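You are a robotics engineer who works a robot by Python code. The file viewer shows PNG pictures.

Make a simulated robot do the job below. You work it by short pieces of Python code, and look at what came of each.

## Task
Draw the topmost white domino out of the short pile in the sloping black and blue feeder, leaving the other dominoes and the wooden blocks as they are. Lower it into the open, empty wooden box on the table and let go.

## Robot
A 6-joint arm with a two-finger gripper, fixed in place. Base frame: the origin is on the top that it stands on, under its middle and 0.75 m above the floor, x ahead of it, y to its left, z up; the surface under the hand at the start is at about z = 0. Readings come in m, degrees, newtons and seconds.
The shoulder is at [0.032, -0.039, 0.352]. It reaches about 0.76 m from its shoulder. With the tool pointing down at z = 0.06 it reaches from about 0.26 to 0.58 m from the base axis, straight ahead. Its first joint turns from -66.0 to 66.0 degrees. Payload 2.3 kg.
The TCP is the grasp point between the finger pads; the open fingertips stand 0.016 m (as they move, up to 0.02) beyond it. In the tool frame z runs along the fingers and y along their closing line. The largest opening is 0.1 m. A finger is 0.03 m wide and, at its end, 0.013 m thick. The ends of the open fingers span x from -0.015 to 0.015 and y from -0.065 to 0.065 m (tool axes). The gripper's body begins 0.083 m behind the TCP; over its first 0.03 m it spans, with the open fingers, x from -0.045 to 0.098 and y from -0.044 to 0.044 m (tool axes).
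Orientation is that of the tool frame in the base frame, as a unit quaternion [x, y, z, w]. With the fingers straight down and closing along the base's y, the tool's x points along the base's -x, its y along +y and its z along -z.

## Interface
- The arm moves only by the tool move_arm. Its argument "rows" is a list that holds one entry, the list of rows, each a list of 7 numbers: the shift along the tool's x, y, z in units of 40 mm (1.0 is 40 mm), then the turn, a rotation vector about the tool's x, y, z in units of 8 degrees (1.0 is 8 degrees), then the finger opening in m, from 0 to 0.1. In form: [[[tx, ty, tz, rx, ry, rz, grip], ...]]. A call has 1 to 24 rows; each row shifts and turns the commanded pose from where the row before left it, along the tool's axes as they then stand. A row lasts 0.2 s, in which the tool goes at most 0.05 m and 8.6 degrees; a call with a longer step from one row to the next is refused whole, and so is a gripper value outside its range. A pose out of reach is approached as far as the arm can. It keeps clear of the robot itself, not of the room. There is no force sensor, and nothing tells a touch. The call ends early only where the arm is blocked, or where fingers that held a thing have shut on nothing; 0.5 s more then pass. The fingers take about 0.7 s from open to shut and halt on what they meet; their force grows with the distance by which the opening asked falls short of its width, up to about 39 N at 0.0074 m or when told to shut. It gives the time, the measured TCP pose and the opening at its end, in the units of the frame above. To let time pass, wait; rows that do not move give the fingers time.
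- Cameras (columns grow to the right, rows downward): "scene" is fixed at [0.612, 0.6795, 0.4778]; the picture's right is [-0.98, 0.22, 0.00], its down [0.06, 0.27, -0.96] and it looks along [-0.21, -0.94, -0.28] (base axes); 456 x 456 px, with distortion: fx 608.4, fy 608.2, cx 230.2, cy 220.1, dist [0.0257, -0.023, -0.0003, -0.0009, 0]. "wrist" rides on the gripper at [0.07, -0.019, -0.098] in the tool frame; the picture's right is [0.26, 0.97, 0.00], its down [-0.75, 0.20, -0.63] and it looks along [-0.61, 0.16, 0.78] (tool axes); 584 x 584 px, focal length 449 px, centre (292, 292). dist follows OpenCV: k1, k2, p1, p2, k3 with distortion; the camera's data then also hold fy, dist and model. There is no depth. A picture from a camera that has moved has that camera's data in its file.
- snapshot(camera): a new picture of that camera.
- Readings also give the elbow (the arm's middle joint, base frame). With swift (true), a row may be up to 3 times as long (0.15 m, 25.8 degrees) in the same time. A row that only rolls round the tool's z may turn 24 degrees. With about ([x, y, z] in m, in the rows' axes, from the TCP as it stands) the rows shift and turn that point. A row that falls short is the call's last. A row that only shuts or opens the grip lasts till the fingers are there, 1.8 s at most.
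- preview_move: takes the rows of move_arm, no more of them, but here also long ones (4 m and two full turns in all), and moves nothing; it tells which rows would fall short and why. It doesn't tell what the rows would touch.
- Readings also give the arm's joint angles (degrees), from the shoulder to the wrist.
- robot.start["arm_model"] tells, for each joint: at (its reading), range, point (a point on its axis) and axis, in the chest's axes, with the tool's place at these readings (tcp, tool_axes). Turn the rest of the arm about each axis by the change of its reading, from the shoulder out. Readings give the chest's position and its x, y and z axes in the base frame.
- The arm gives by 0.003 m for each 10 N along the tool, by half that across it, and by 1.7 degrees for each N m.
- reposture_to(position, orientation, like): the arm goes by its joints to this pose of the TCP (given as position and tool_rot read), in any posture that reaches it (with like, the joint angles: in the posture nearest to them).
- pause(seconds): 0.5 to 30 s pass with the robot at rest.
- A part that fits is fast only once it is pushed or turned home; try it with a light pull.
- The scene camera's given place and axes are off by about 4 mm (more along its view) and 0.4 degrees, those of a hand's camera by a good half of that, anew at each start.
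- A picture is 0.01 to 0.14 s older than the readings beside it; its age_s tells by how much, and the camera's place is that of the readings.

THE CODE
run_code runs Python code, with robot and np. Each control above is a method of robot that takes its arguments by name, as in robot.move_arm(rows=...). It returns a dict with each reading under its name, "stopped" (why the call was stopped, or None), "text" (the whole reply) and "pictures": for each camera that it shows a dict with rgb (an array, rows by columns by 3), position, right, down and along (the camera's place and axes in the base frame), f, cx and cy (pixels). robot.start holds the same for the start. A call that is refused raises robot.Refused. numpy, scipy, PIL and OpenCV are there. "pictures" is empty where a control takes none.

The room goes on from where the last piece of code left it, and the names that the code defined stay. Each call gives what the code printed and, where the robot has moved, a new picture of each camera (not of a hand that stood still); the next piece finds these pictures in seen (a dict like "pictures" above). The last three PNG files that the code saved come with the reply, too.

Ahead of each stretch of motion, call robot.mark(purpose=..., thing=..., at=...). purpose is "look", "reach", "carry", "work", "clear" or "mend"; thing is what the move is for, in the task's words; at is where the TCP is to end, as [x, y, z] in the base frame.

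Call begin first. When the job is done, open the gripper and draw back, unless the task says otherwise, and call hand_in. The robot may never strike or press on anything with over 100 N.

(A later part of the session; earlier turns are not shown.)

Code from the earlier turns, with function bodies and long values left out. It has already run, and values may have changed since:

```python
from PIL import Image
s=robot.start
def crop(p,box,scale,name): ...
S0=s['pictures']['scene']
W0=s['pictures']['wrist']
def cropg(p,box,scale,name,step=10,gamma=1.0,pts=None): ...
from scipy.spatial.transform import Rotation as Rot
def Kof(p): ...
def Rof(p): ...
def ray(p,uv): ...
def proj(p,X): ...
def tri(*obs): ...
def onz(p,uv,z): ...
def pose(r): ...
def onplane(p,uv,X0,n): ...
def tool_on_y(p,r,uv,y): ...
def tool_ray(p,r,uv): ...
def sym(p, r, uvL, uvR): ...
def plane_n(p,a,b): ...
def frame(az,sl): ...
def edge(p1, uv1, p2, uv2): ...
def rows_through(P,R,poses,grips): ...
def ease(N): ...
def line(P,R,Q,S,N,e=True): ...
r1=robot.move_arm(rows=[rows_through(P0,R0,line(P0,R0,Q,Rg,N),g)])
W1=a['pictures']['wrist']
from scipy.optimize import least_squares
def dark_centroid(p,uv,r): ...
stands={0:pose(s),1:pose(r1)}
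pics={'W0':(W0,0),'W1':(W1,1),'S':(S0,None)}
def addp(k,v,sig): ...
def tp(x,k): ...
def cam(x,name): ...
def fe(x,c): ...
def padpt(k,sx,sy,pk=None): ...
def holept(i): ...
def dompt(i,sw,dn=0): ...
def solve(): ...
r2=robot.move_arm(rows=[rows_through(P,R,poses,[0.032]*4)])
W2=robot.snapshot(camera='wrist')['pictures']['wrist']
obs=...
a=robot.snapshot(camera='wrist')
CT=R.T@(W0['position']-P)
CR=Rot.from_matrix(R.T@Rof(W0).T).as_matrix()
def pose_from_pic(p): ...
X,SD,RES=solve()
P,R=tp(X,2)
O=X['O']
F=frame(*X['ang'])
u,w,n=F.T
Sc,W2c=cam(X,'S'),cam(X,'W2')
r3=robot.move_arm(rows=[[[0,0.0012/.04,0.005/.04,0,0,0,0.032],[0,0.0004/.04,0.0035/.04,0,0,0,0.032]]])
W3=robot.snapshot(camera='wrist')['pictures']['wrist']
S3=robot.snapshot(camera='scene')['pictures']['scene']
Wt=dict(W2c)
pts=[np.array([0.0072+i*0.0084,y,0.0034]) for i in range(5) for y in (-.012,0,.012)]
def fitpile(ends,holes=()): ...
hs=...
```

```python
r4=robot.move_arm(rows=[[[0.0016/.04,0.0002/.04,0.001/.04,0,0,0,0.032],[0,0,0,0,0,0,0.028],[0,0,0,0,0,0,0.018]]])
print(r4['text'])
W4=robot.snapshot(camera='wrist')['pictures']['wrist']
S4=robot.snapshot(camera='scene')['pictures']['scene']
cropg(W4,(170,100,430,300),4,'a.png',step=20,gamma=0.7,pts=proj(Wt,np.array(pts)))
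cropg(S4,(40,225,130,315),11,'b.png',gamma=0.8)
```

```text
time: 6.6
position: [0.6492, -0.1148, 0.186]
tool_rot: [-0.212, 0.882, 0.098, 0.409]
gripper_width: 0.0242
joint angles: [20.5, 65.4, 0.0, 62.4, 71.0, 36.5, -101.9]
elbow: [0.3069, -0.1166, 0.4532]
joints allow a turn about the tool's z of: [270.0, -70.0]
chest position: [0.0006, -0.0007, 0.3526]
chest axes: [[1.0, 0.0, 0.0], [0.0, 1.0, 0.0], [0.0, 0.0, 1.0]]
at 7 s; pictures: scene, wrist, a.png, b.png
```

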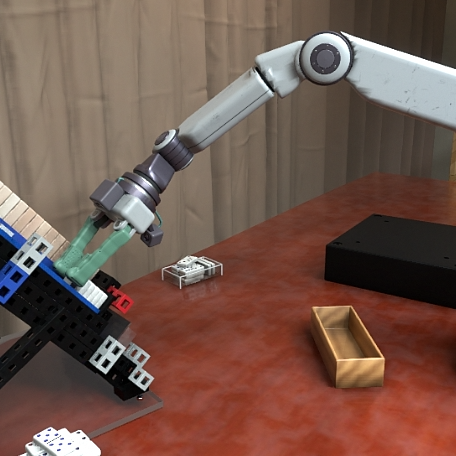

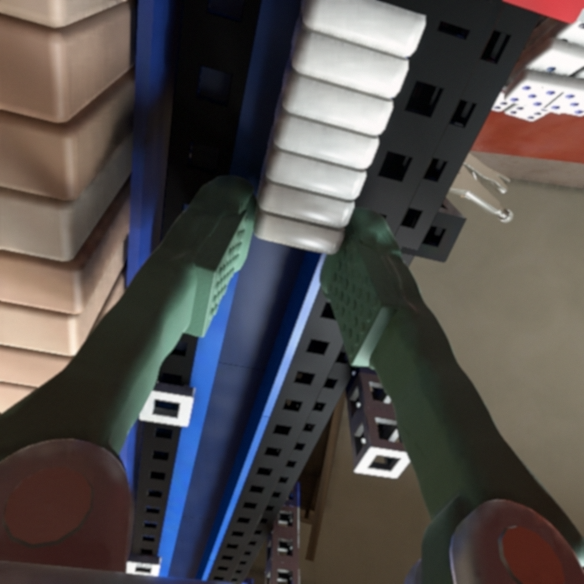

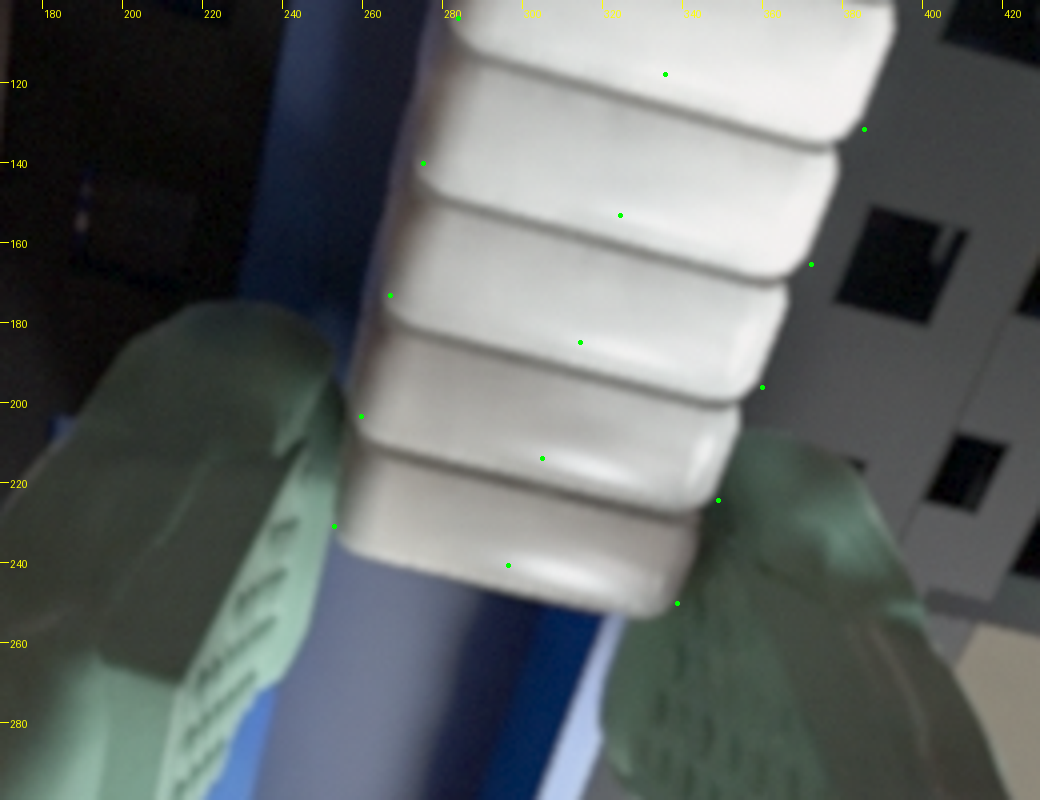

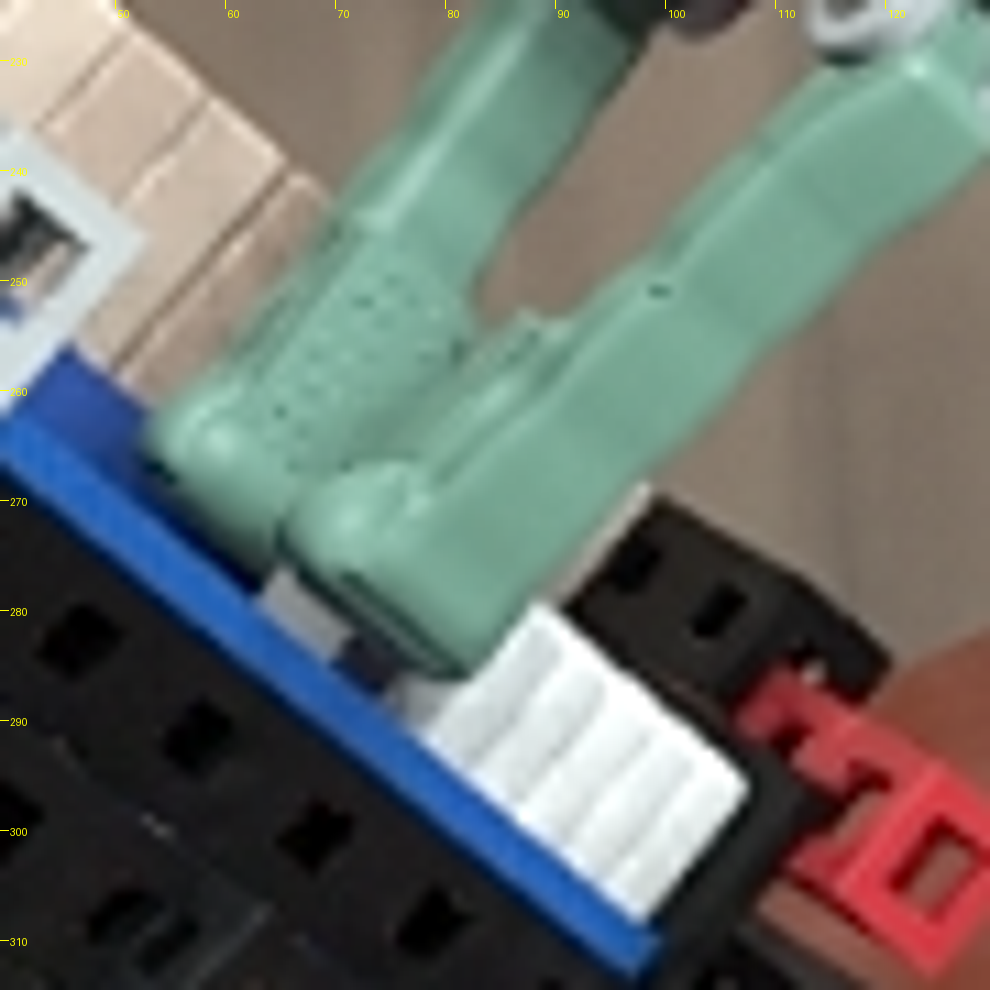

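```python
robot.mark(purpose='work',thing='topmost white domino',at=[float(x) for x in O+u*0.009+n*0.016])
r5=robot.move_arm(rows=[[[-0.002/.04,0,-0.002/.04,0,0,0,0.018],[-0.001/.04,0,-0.005/.04,0,0,0,0.018],[0,0,-0.006/.04,0,0,0,0.018]]])
print(r5['text'])
W5=robot.snapshot(camera='wrist')['pictures']['wrist']
S5=robot.snapshot(camera='scene')['pictures']['scene']
cropg(W5,(170,100,430,300),4,'a.png',step=20,gamma=0.7,pts=proj(Wt,np.array(pts)))
cropg(S5,(40,225,130,315),11,'b.png',gamma=0.8)
```

```text
time: 7.6
position: [0.6413, -0.1184, 0.1963]
tool_rot: [-0.211, 0.882, 0.097, 0.409]
gripper_width: 0.0242
joint angles: [21.1, 62.8, 0.0, 65.8, 71.9, 36.7, -103.5]
elbow: [0.3002, -0.1156, 0.4658]
joints allow a turn about the tool's z of: [270.0, -70.0]
chest position: [0.0006, -0.0007, 0.3526]
chest axes: [[1.0, 0.0, 0.0], [0.0, 1.0, 0.0], [0.0, 0.0, 1.0]]
at 8 s; pictures: scene, wrist, a.png, b.png
```

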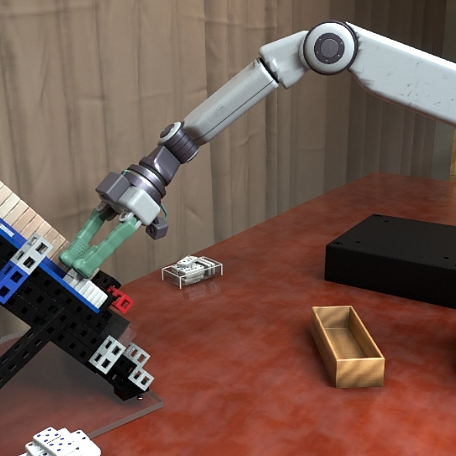

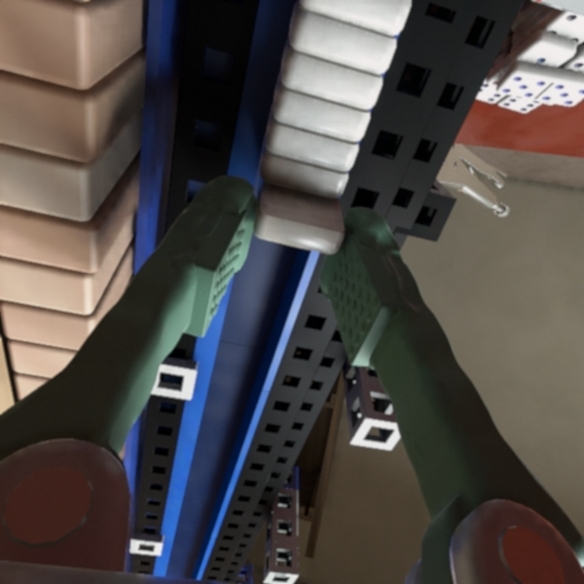

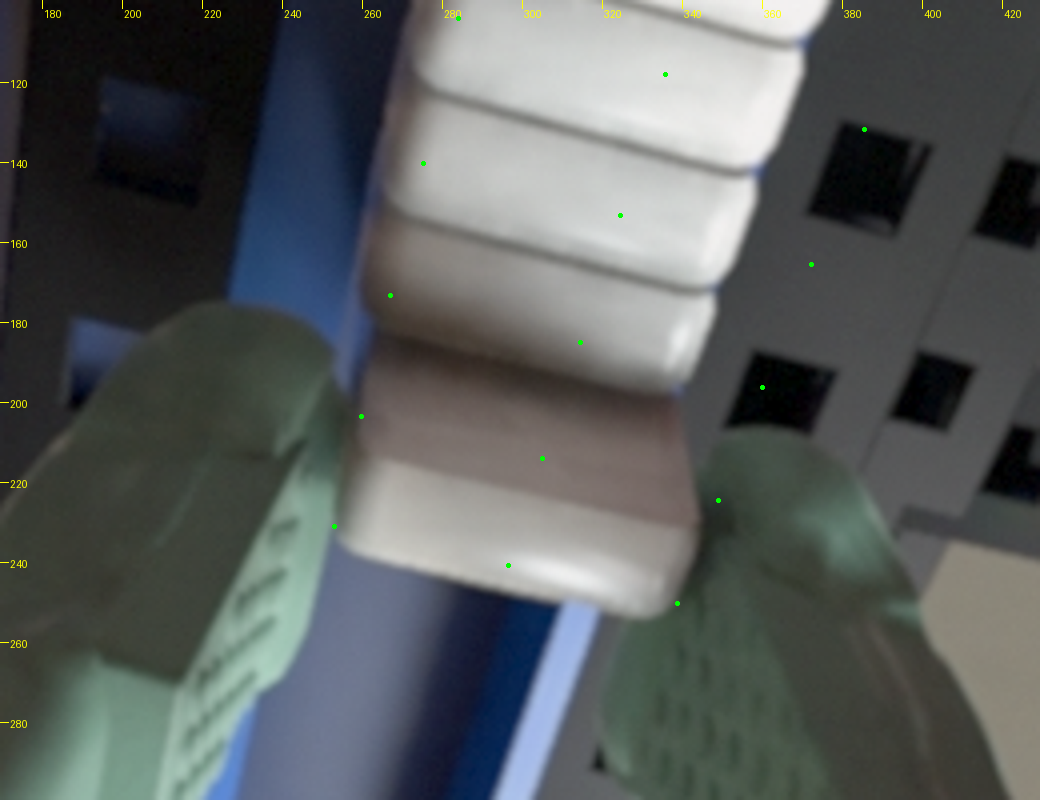

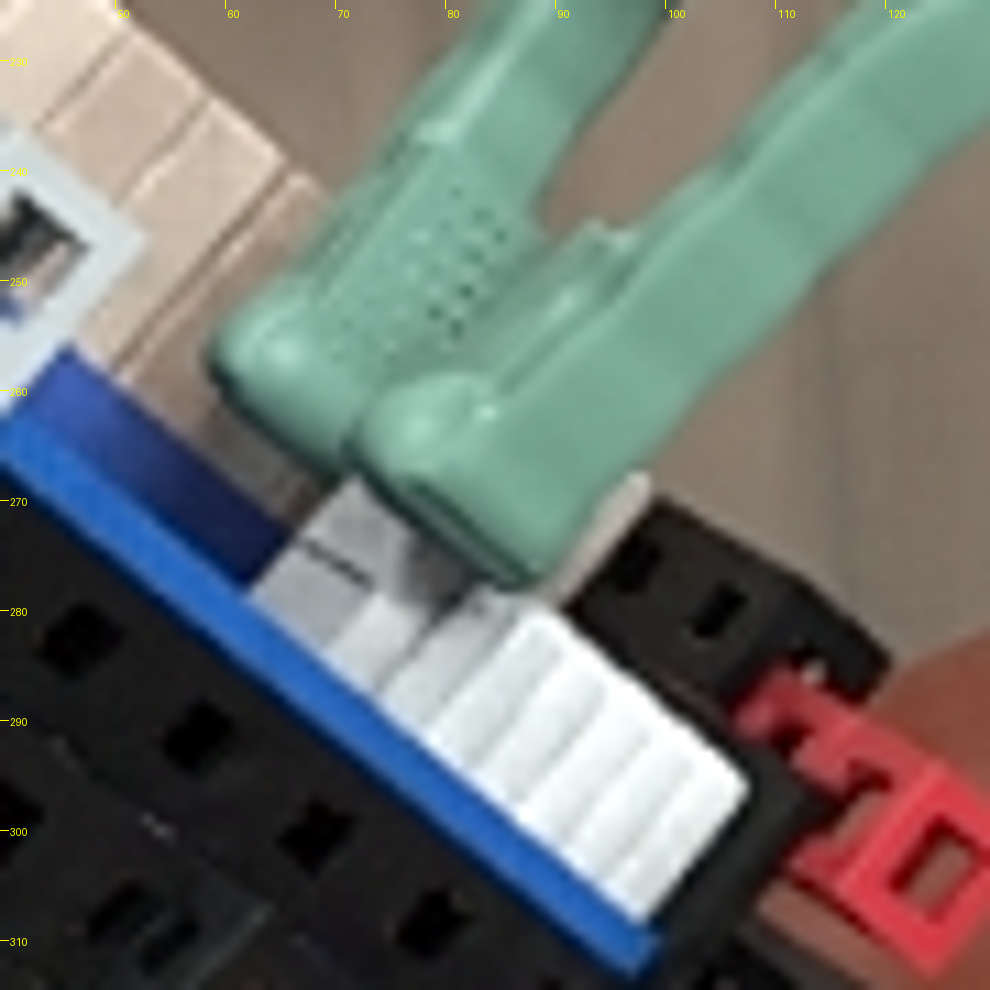

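```python
B=np.array([X[k] for k in('b1','b2','b3','b4')]);bc=B.mean(0)
bl=(B[3]+B[2]-B[0]-B[1]);bl[2]=0;bl/=np.linalg.norm(bl);bw=np.cross(bl,[0,0,1])
print(bc,bl,bw)
print('table z',onplane(Sc,(335.5,387.5),B[3],bl),onplane(Sc,(382,386),B[2],bl),'floor',onplane(Sc,(337,327.8),B[0]+bl*0.005,bl))
Pa,Ra=pose(r5);Pb,Rb=pose_from_pic(W5);Pa=(Pa+Pb)/2
Rbox=np.array([-bw,bl,[0,0,-1]]).T
G=bc+bw*0.007;G[2]=0.115
A1=Pa-Ra[:,2]*0.05
C=[A1,A1-Ra[:,2]*0.11,G+np.array([0.01,0,0.14]),G]
t=np.linspace(0,1,400)[:,None]
bz=(1-t)**3*C[0]+3*(1-t)**2*t*C[1]+3*(1-t)*t**2*C[2]+t**3*C[3]
L=np.r_[0,np.cumsum(np.linalg.norm(np.diff(bz,axis=0),axis=1))]
steps=np.array([.028,.034]+[.04]*8+[.034,.027,.02,.012]);ss=np.cumsum(steps)/steps.sum();print(L[-1],steps.sum())
rv=Rot.from_matrix(Ra.T@Rbox).as_rotvec()
poses=[(Pa-Ra[:,2]*d,Ra) for d in(0.011,0.028,0.05)]
for q in ss:
    k=min(1,q/0.97);k=0.5*(k+3*k*k-2*k**3)
    poses.append((np.array([np.interp(q*L[-1],L,bz[:,j]) for j in range(3)]),Ra@Rot.from_rotvec(rv*k).as_matrix()))
rows=rows_through(Pa,Ra,poses,[0.018]*len(poses))
for (Q,S_),rw in zip(poses,rows): print(Q,round(float((Q+S_@[.01,0,.051]-O)@n),3),round(np.linalg.norm(rw[:3])*.04,3),round(np.linalg.norm(rw[3:6])*8,1))
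print(robot.preview_move(rows=[rows+[[0,0,.8,0,0,0,.018]]*2])['text'])
```

```text
[ 0.255  -0.124   0.0414] [0.1523 0.9883 0.    ] [ 0.9883 -0.1523  0.    ]
table z [ 0.3014 -0.0394 -0.0018] [ 0.2344 -0.03   -0.0027] floor [ 0.2317 -0.2065  0.0022]
0.4226296545890042 0.4750000000000001
[ 0.6339 -0.1214  0.2023] -0.024 0.011 0.0
[ 0.6224 -0.1272  0.2133] -0.007 0.017 0.0
[ 0.6074 -0.1348  0.2275] 0.015 0.022 0.0
[ 0.588  -0.1418  0.2414] 0.04 0.025 2.2
[ 0.5604 -0.1468  0.2525] 0.069 0.03 3.4
[ 0.5256 -0.1492  0.2594] 0.099 0.036 4.9
[ 0.4901 -0.1492  0.2611] 0.125 0.036 5.7
[ 0.4546 -0.1476  0.2588] 0.149 0.036 6.2
[ 0.4197 -0.145   0.2527] 0.171 0.036 6.5
[ 0.3856 -0.1416  0.243 ] 0.189 0.036 6.5
[ 0.3529 -0.1378  0.2294] 0.205 0.036 6.4
[ 0.3225 -0.1338  0.2115] 0.215 0.036 5.9
[ 0.2957 -0.1299  0.1885] 0.22 0.036 5.3
[ 0.2775 -0.1272  0.1646] 0.218 0.03 3.8
[ 0.2675 -0.1257  0.1428] 0.212 0.024 2.4
[ 0.2632 -0.1252  0.1256] 0.204 0.018 1.3
[ 0.2619 -0.1251  0.115 ] 0.198 0.011 0.0
every row is in reach
at 8 s; pictures: scene, wrist
```

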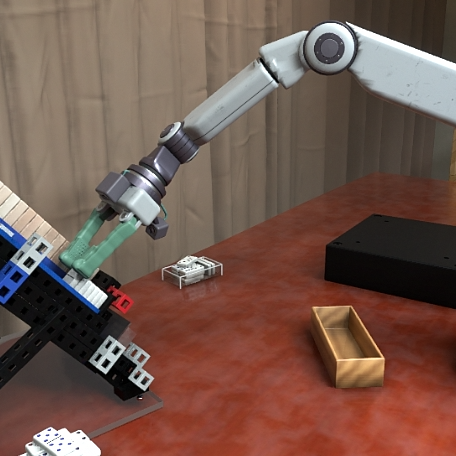

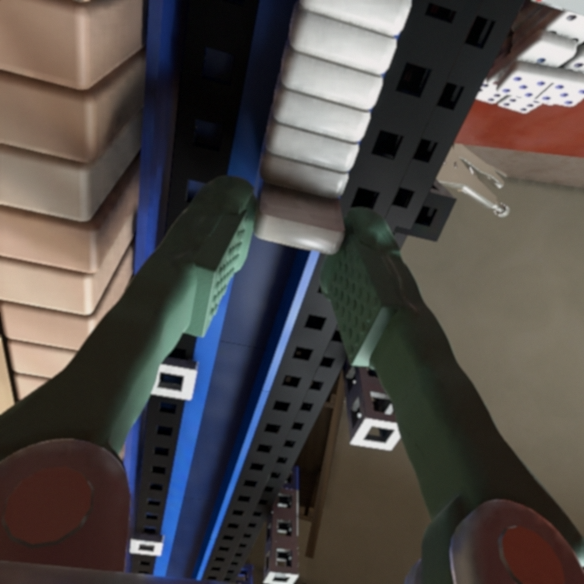

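```python
for i in range(4): poses[i]=(poses[i][0]-Ra[:,0]*0.002,poses[i][1])
rows=rows_through(Pa,Ra,poses,[0.018]*len(poses))
robot.mark(purpose='carry',thing='topmost white domino',at=[float(G[0]),float(G[1]),0.055])
r6=robot.move_arm(rows=[rows]);print(r6['text'],r6['stopped'])
W6=robot.snapshot(camera='wrist')['pictures']['wrist']
S6=robot.snapshot(camera='scene')['pictures']['scene']
cropg(S6,(295,245,400,395),7,'a.png',gamma=0.8)
cropg(W6,(220,130,400,280),6,'b.png',gamma=0.8)
cropg(S6,(40,225,140,325),8,'c.png',gamma=1.2)
```

```text
time: 11.5
position: [0.2624, -0.1248, 0.1159]
tool_rot: [0.077, 0.997, -0.001, 0.0]
gripper_width: 0.0242
joint angles: [25.2, 38.0, 0.0, 139.6, -0.3, 2.3, -16.1]
elbow: [0.2284, -0.105, 0.5685]
joints allow a turn about the tool's z of: [200.0, -170.0]
chest position: [0.0006, -0.0007, 0.3526]
chest axes: [[1.0, 0.0, 0.0], [0.0, 1.0, 0.0], [0.0, 0.0, 1.0]] None
at 11 s; pictures: scene, wrist, a.png, b.png, c.png
```

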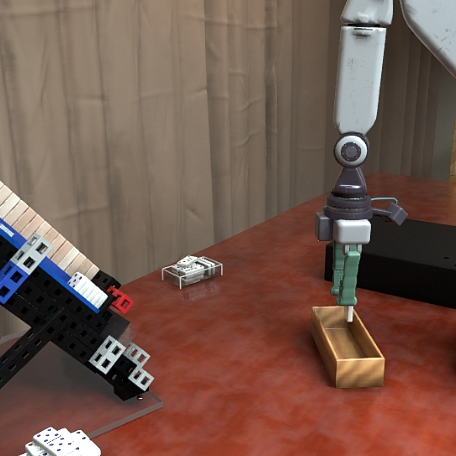

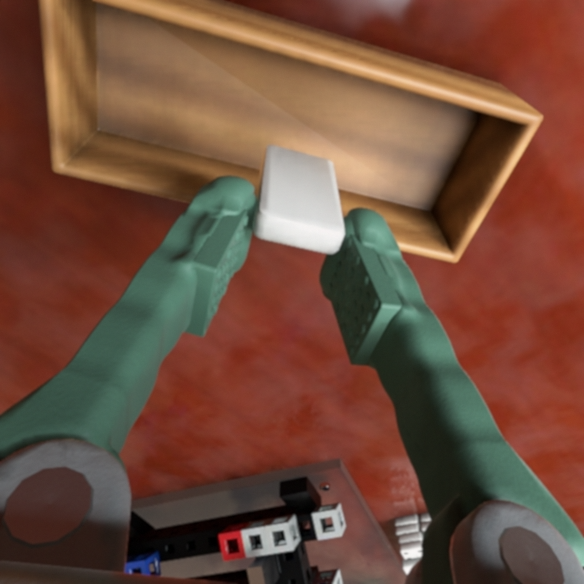

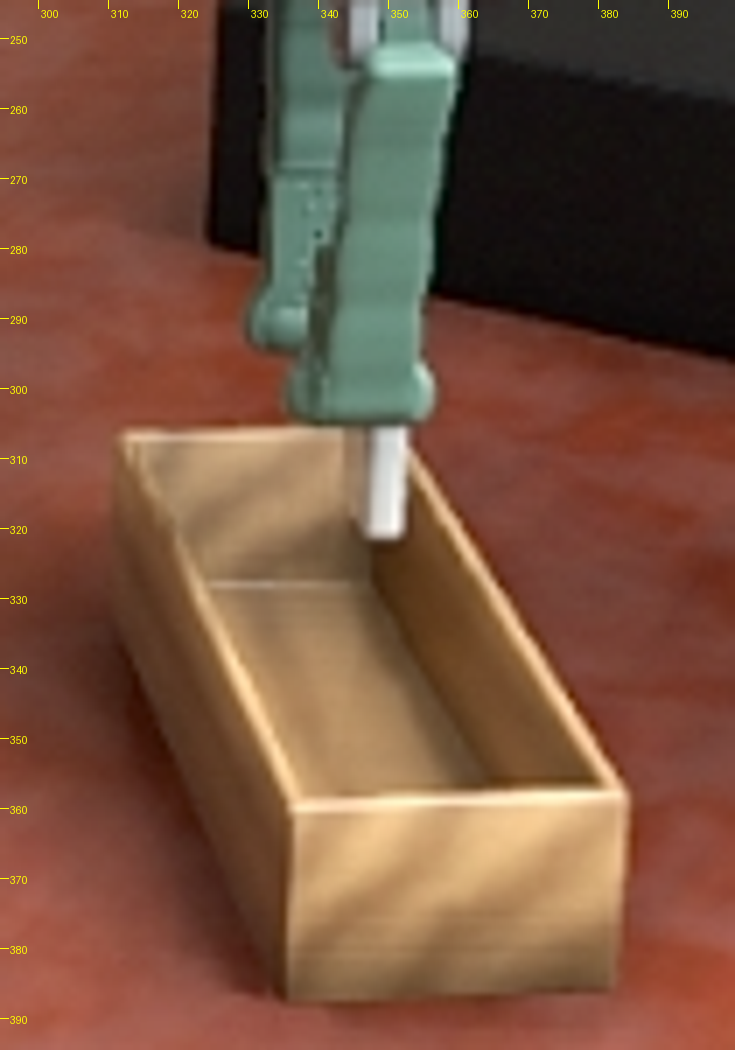

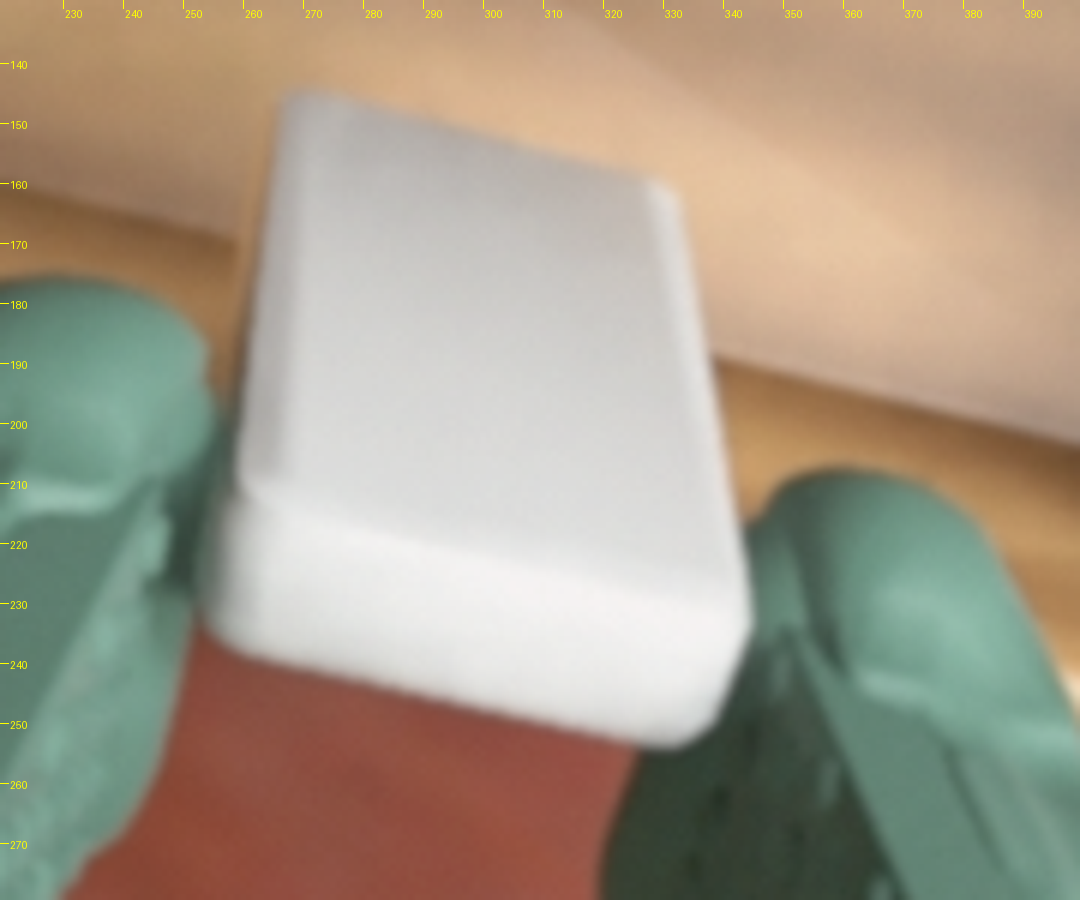

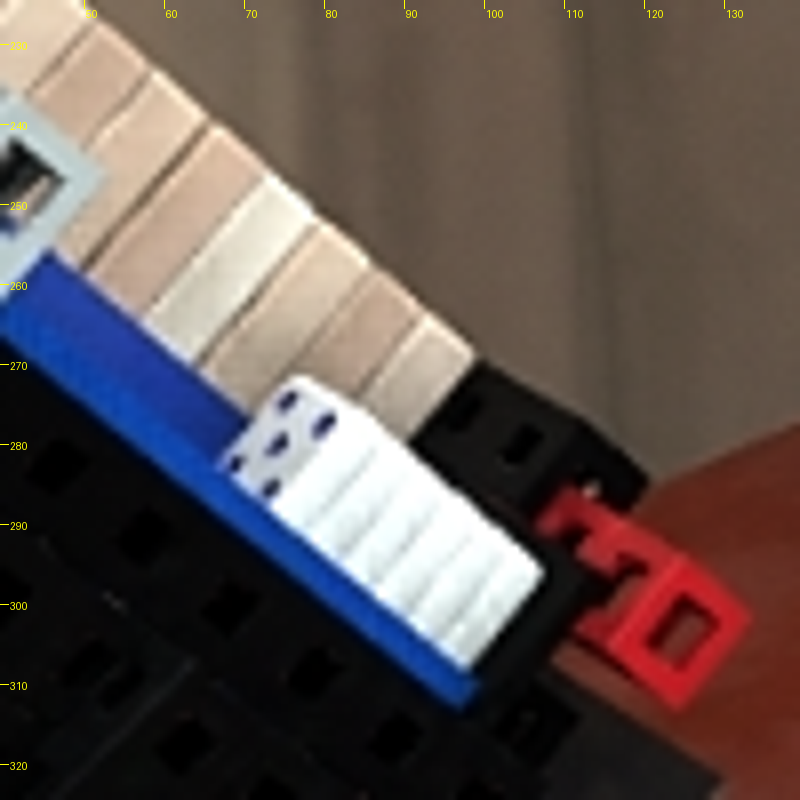

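```python
cropg(W6,(30,0,170,190),5,'a.png',gamma=0.8)
cropg(W6,(400,80,560,280),5,'b.png',gamma=0.8)
cropg(W0,(440,95,540,195),8,'c.png',gamma=0.7)
```

```text
at 11 s; pictures: a.png, b.png, c.png
```

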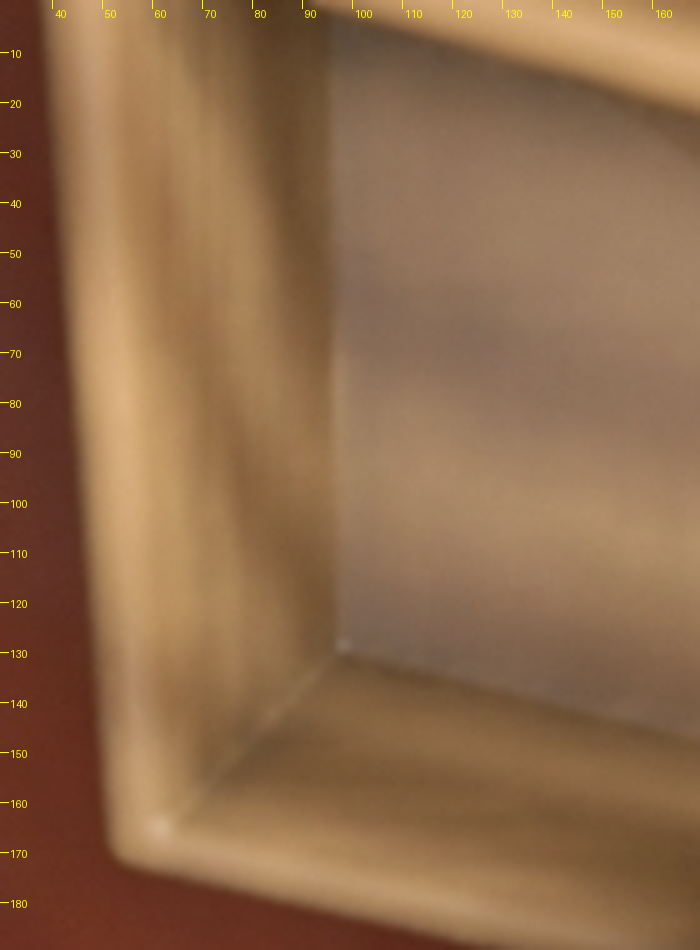

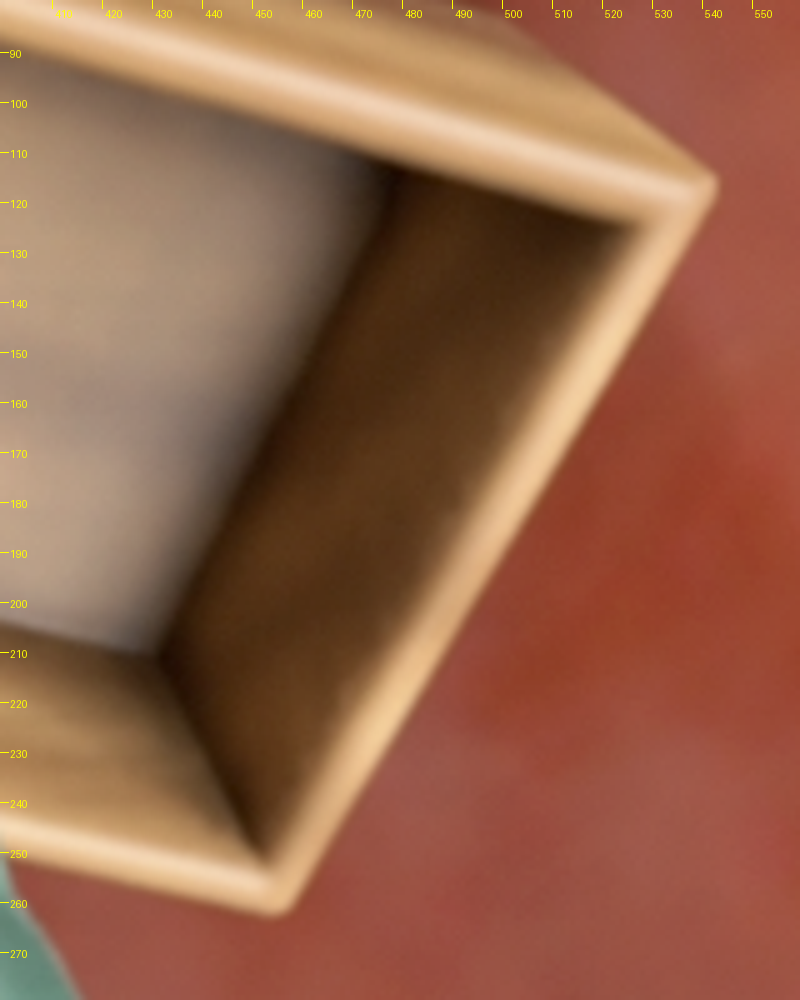

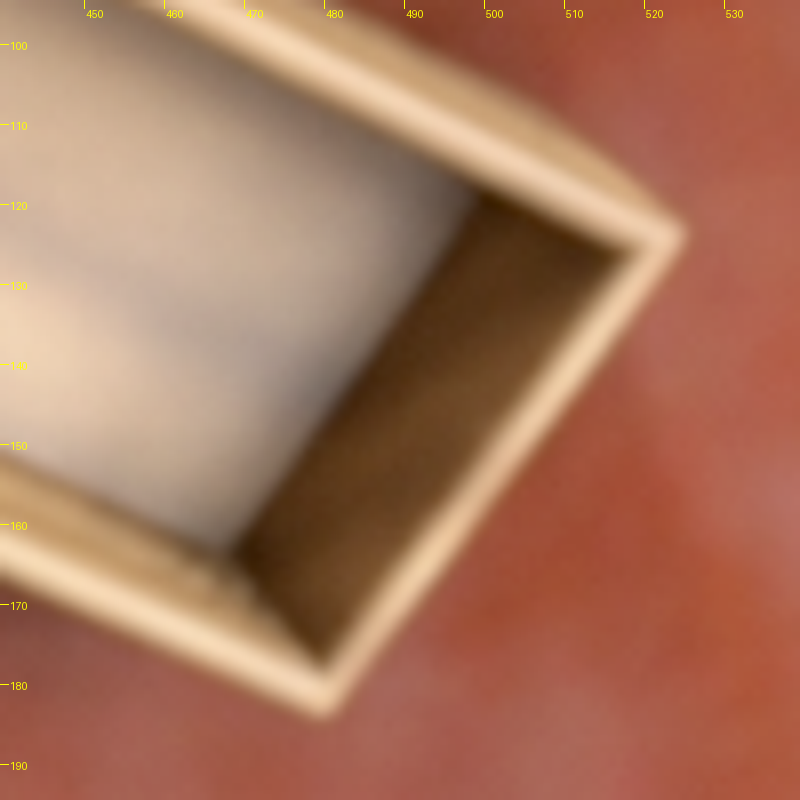

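```python
stands[6]=pose_from_pic(W6);pics['W6']=(W6,6)
addp('pt6',[0,0,0],0.0015);addp('pr6',[0,0,0],np.radians(.2));addp('pad6',[0.019,-0.021],0.01)
obs+=[('W6',lambda x:x['b1'],(51.3,172),1.5),('W6',lambda x:x['b3'],(544,115.5),1.5),('W6',lambda x:x['b4'],(457,263.5),1.5)]
for nm,k,sx,sy,uv,sg in [('W6',6,1,-1,(214.5,270),1.5),('W6',6,1,1,(381.5,303.5),1.5),('W6',6,-1,-1,(203,336),1.5),('W6',6,-1,1,(351.5,363),1.5),('S',6,-1,-1,(333.3,268.7),1)]:
    obs.append((nm,padpt(k,sx,sy),uv,sg))
addp('fz',0.003,0.02);addp('wall',0.004,0.003);addp('dz',0.05,0.01);addp('dx',0.0143,0.001);addp('dy',0,0.001)
def fl(k,a,b):
    def f(x):
        p=x[k]+x['wall'][0]*(a*bw+b*bl);return np.array([p[0],p[1],x['fz'][0]])
    return f
obs+=[('W6',fl('b1',-1,1),(97.3,129.7),1),('W6',fl('b4',-1,-1),(431,211),1),('W0',fl('b4',-1,-1),(468.5,164),1),('S',fl('b2',1,1),(347.5,327.8),.7)]
def dp(dx,sy):
    def f(x):
        P,R=tp(x,6);return P+R@np.array([x['dx'][0]+dx,x['dy'][0]+sy*.012,x['dz'][0]])
    return f
obs+=[('W6',dp(0,-1),(266,142.7),1.5),('W6',dp(0,1),(333,160),1.5),('S',dp(0,1),(352.2,321.4),.6),('S',dp(-.0084,1),(347,321.7),.6)]
X,SD,RES=solve()
for k in ['wt','pt6','b1','b2','b3','b4','fz','wall','dz','dx','dy']: print(k,X[k],SD[k])
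print(np.sqrt((RES**2).mean()),[(obs[i][0],obs[i][2],RES[i].round(1)) for i in np.where(np.abs(RES).max(1)>1.5)[0]])
P,R=tp(X,6);db=P+R@[0.010,0,X['dz'][0]];print(P,R,db,'gap',db[2]-X['fz'][0])
```

```text
wt [0.0002 0.0021 0.0001] [0.0006 0.0004 0.0016]
pt6 [-0.0009 -0.     -0.0003] [0.0011 0.0011 0.0011]
b1 [ 0.2766 -0.2184  0.0418] [0.0013 0.0012 0.0024]
b2 [ 0.207  -0.2081  0.0415] [0.0014 0.0013 0.0027]
b3 [ 0.2345 -0.03    0.0421] [0.0013 0.0014 0.0024]
b4 [ 0.3038 -0.0396  0.0417] [0.0013 0.0013 0.0023]
fz [0.0023] [0.0029]
wall [0.0051] [0.0008]
dz [0.051] [0.0021]
dx [0.0137] [0.0006]
dy [-0.] [0.0004]
0.4723041073206507 [('W0', (102, 243), array([0.1, 1.5])), ('W0', (321.2, 536.3), array([-1.6,  1. ]))]
[ 0.2623 -0.1225  0.1146] [[-0.9882  0.1533  0.0006]
 [ 0.1533  0.9882  0.0012]
 [-0.0004  0.0013 -1.    ]] [ 0.2525 -0.1209  0.0636] gap 0.061250100661177274
at 11 s; pictures: none, as the robot has not moved
```

```python
r7=robot.move_arm(rows=[[[0,0,d/.04,0,0,0,0.018] for d in(0.014,0.02,0.015,0.008,0.0035)]]);print(r7['text'],r7['stopped'])
W7=robot.snapshot(camera='wrist')['pictures']['wrist']
S7=robot.snapshot(camera='scene')['pictures']['scene']
cropg(S7,(295,265,400,395),7,'a.png',gamma=0.8)
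cropg(W7,(220,110,400,280),6,'b.png',gamma=0.8)
```

```text
time: 12.7
position: [0.2604, -0.1238, 0.0558]
tool_rot: [0.077, 0.997, -0.001, 0.001]
gripper_width: 0.0242
joint angles: [25.2, 52.4, 0.0, 136.6, -0.5, -9.1, -15.9]
elbow: [0.2732, -0.1301, 0.5133]
joints allow a turn about the tool's z of: [190.0, -160.0]
chest position: [0.0006, -0.0007, 0.3526]
chest axes: [[1.0, 0.0, 0.0], [0.0, 1.0, 0.0], [0.0, 0.0, 1.0]] None
at 13 s; pictures: scene, wrist, a.png, b.png
```

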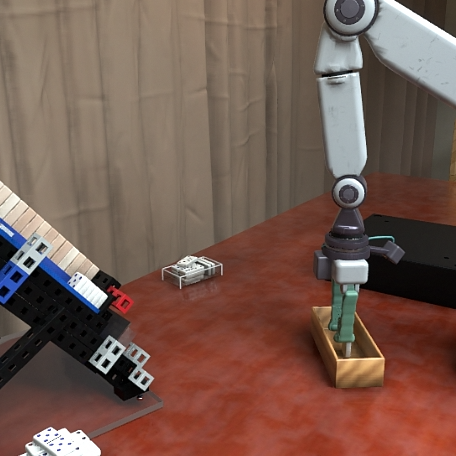

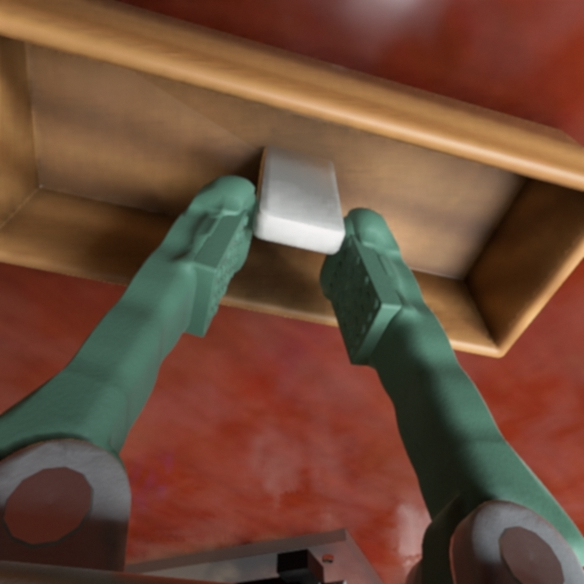

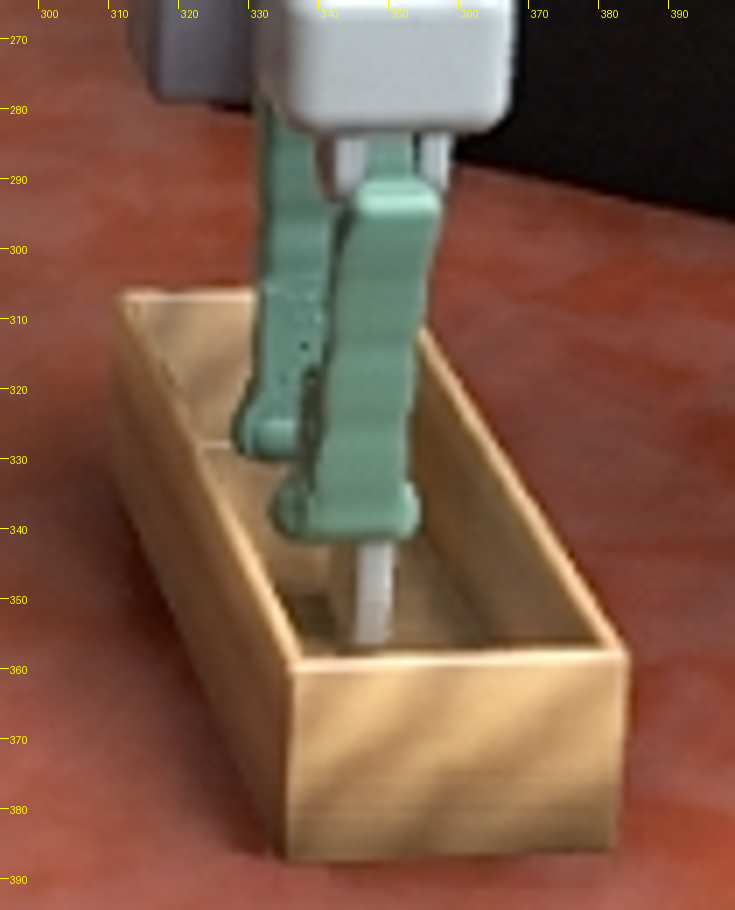

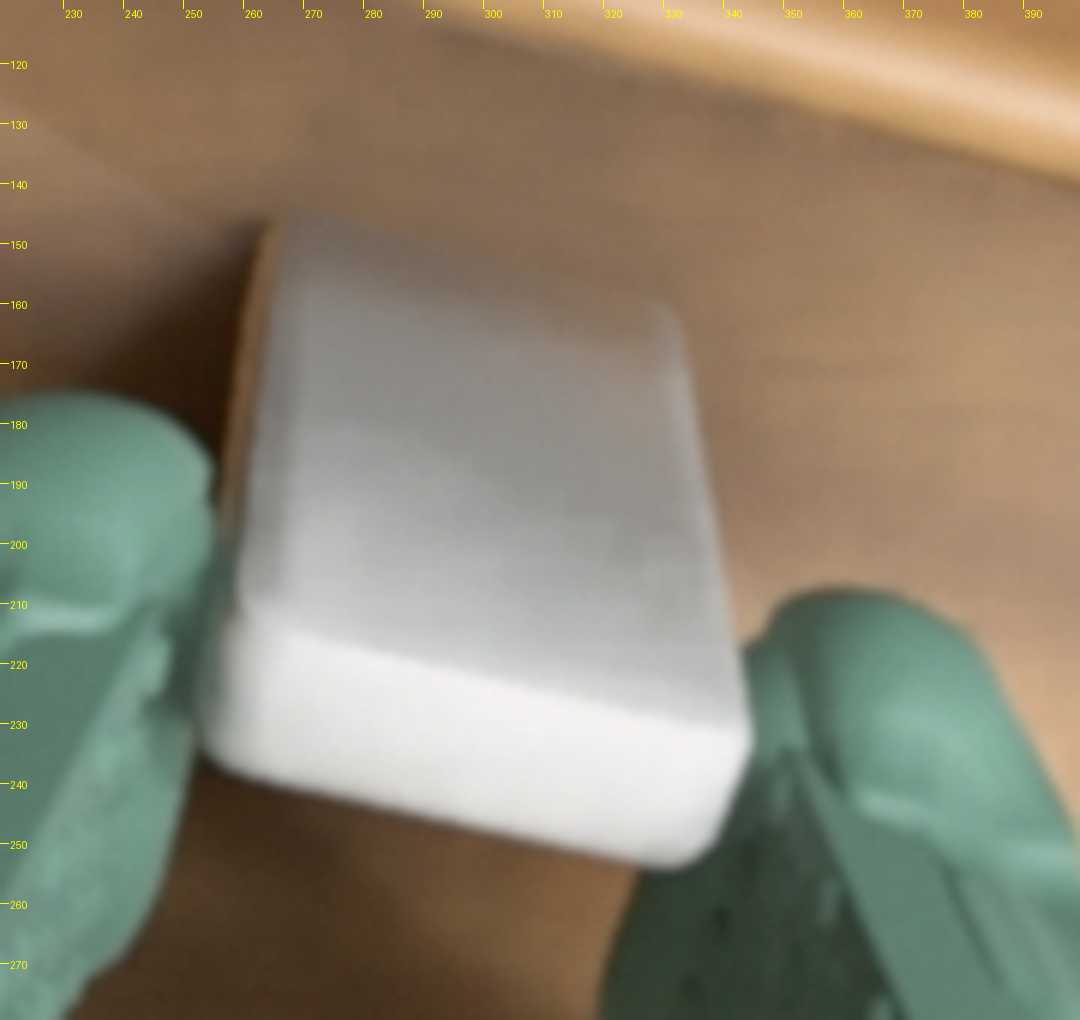

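```python
robot.mark(purpose='clear',thing='topmost white domino',at=[0.261,-0.124,0.176])
rows=[[0,0,0,0,0,0,0.042]]+[[0,0,-d/.04,0,0,0,g] for d,g in((0.012,.046),(0.025,.052),(0.035,.06),(0.03,.07),(0.018,.08))]
r8=robot.move_arm(rows=[rows]);print(r8['text'],r8['stopped'])
W8=robot.snapshot(camera='wrist')['pictures']['wrist']
S8=robot.snapshot(camera='scene')['pictures']['scene']
cropg(S8,(295,265,400,395),7,'a.png',gamma=0.8)
d=np.abs(S8['rgb'].astype(int)-S0['rgb'].astype(int)).max(2)
Image.fromarray(np.hstack([S0['rgb'],S8['rgb'],np.dstack([np.clip(d*3,0,255).astype(np.uint8)]*3)])).save('b.png')
```

```text
time: 14.5
position: [0.2592, -0.125, 0.1743]
tool_rot: [0.077, 0.997, -0.002, 0.0]
gripper_width: 0.0797
joint angles: [25.5, 23.9, 0.0, 139.5, -0.2, 16.5, -16.5]
elbow: [0.1752, -0.0852, 0.6123]
joints allow a turn about the tool's z of: [190.0, -150.0]
chest position: [0.0006, -0.0007, 0.3526]
chest axes: [[1.0, 0.0, 0.0], [0.0, 1.0, 0.0], [0.0, 0.0, 1.0]] None
at 14 s; pictures: scene, wrist, a.png, b.png
```

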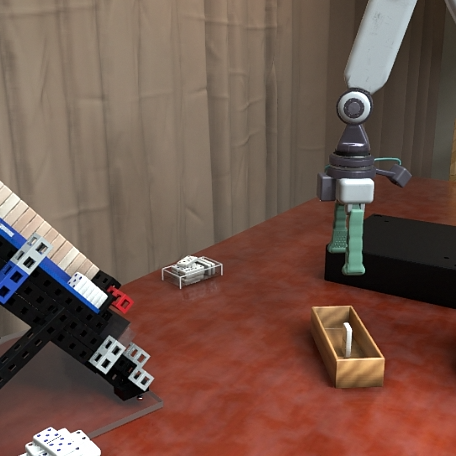

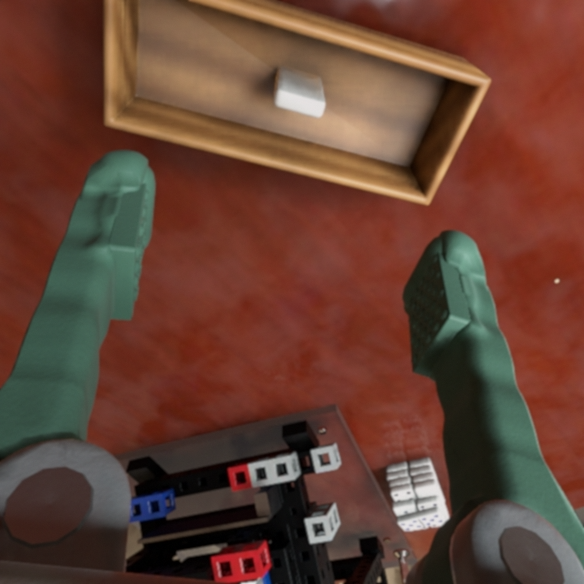

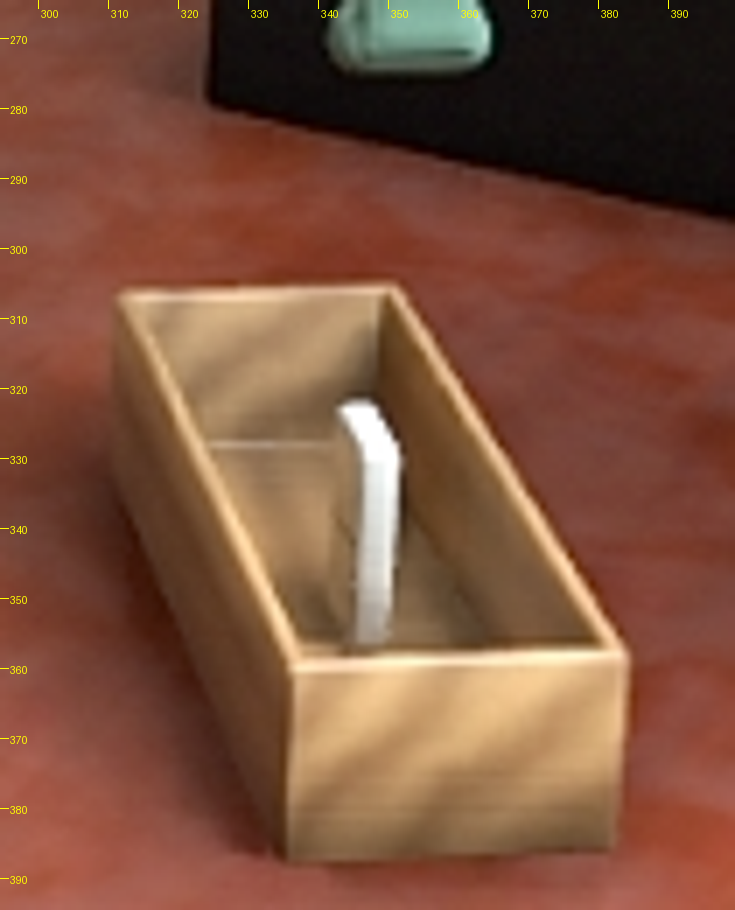

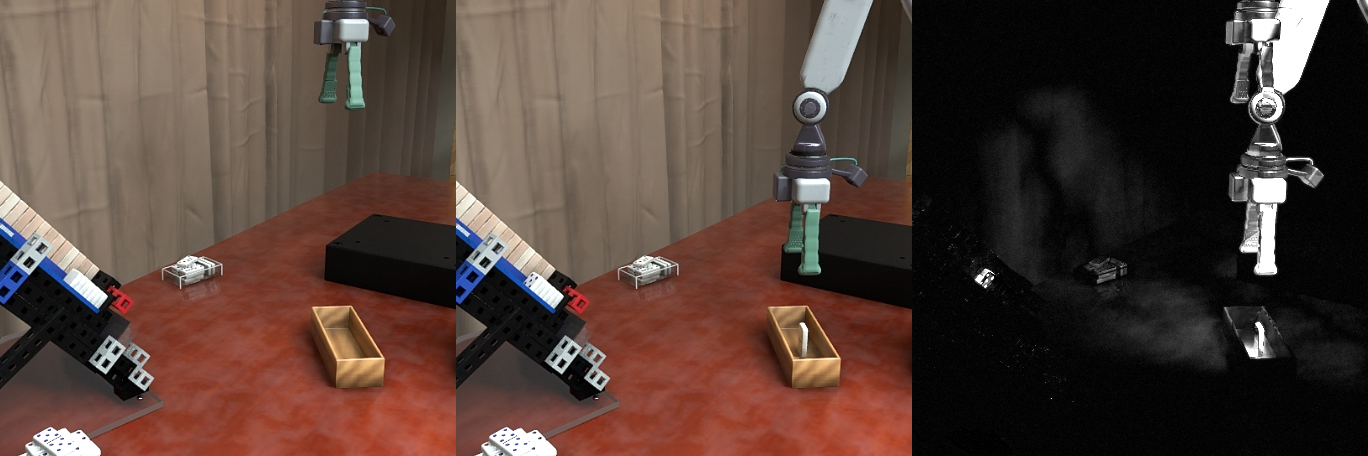

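Request:
hand_in()

```text
Handed in.
```

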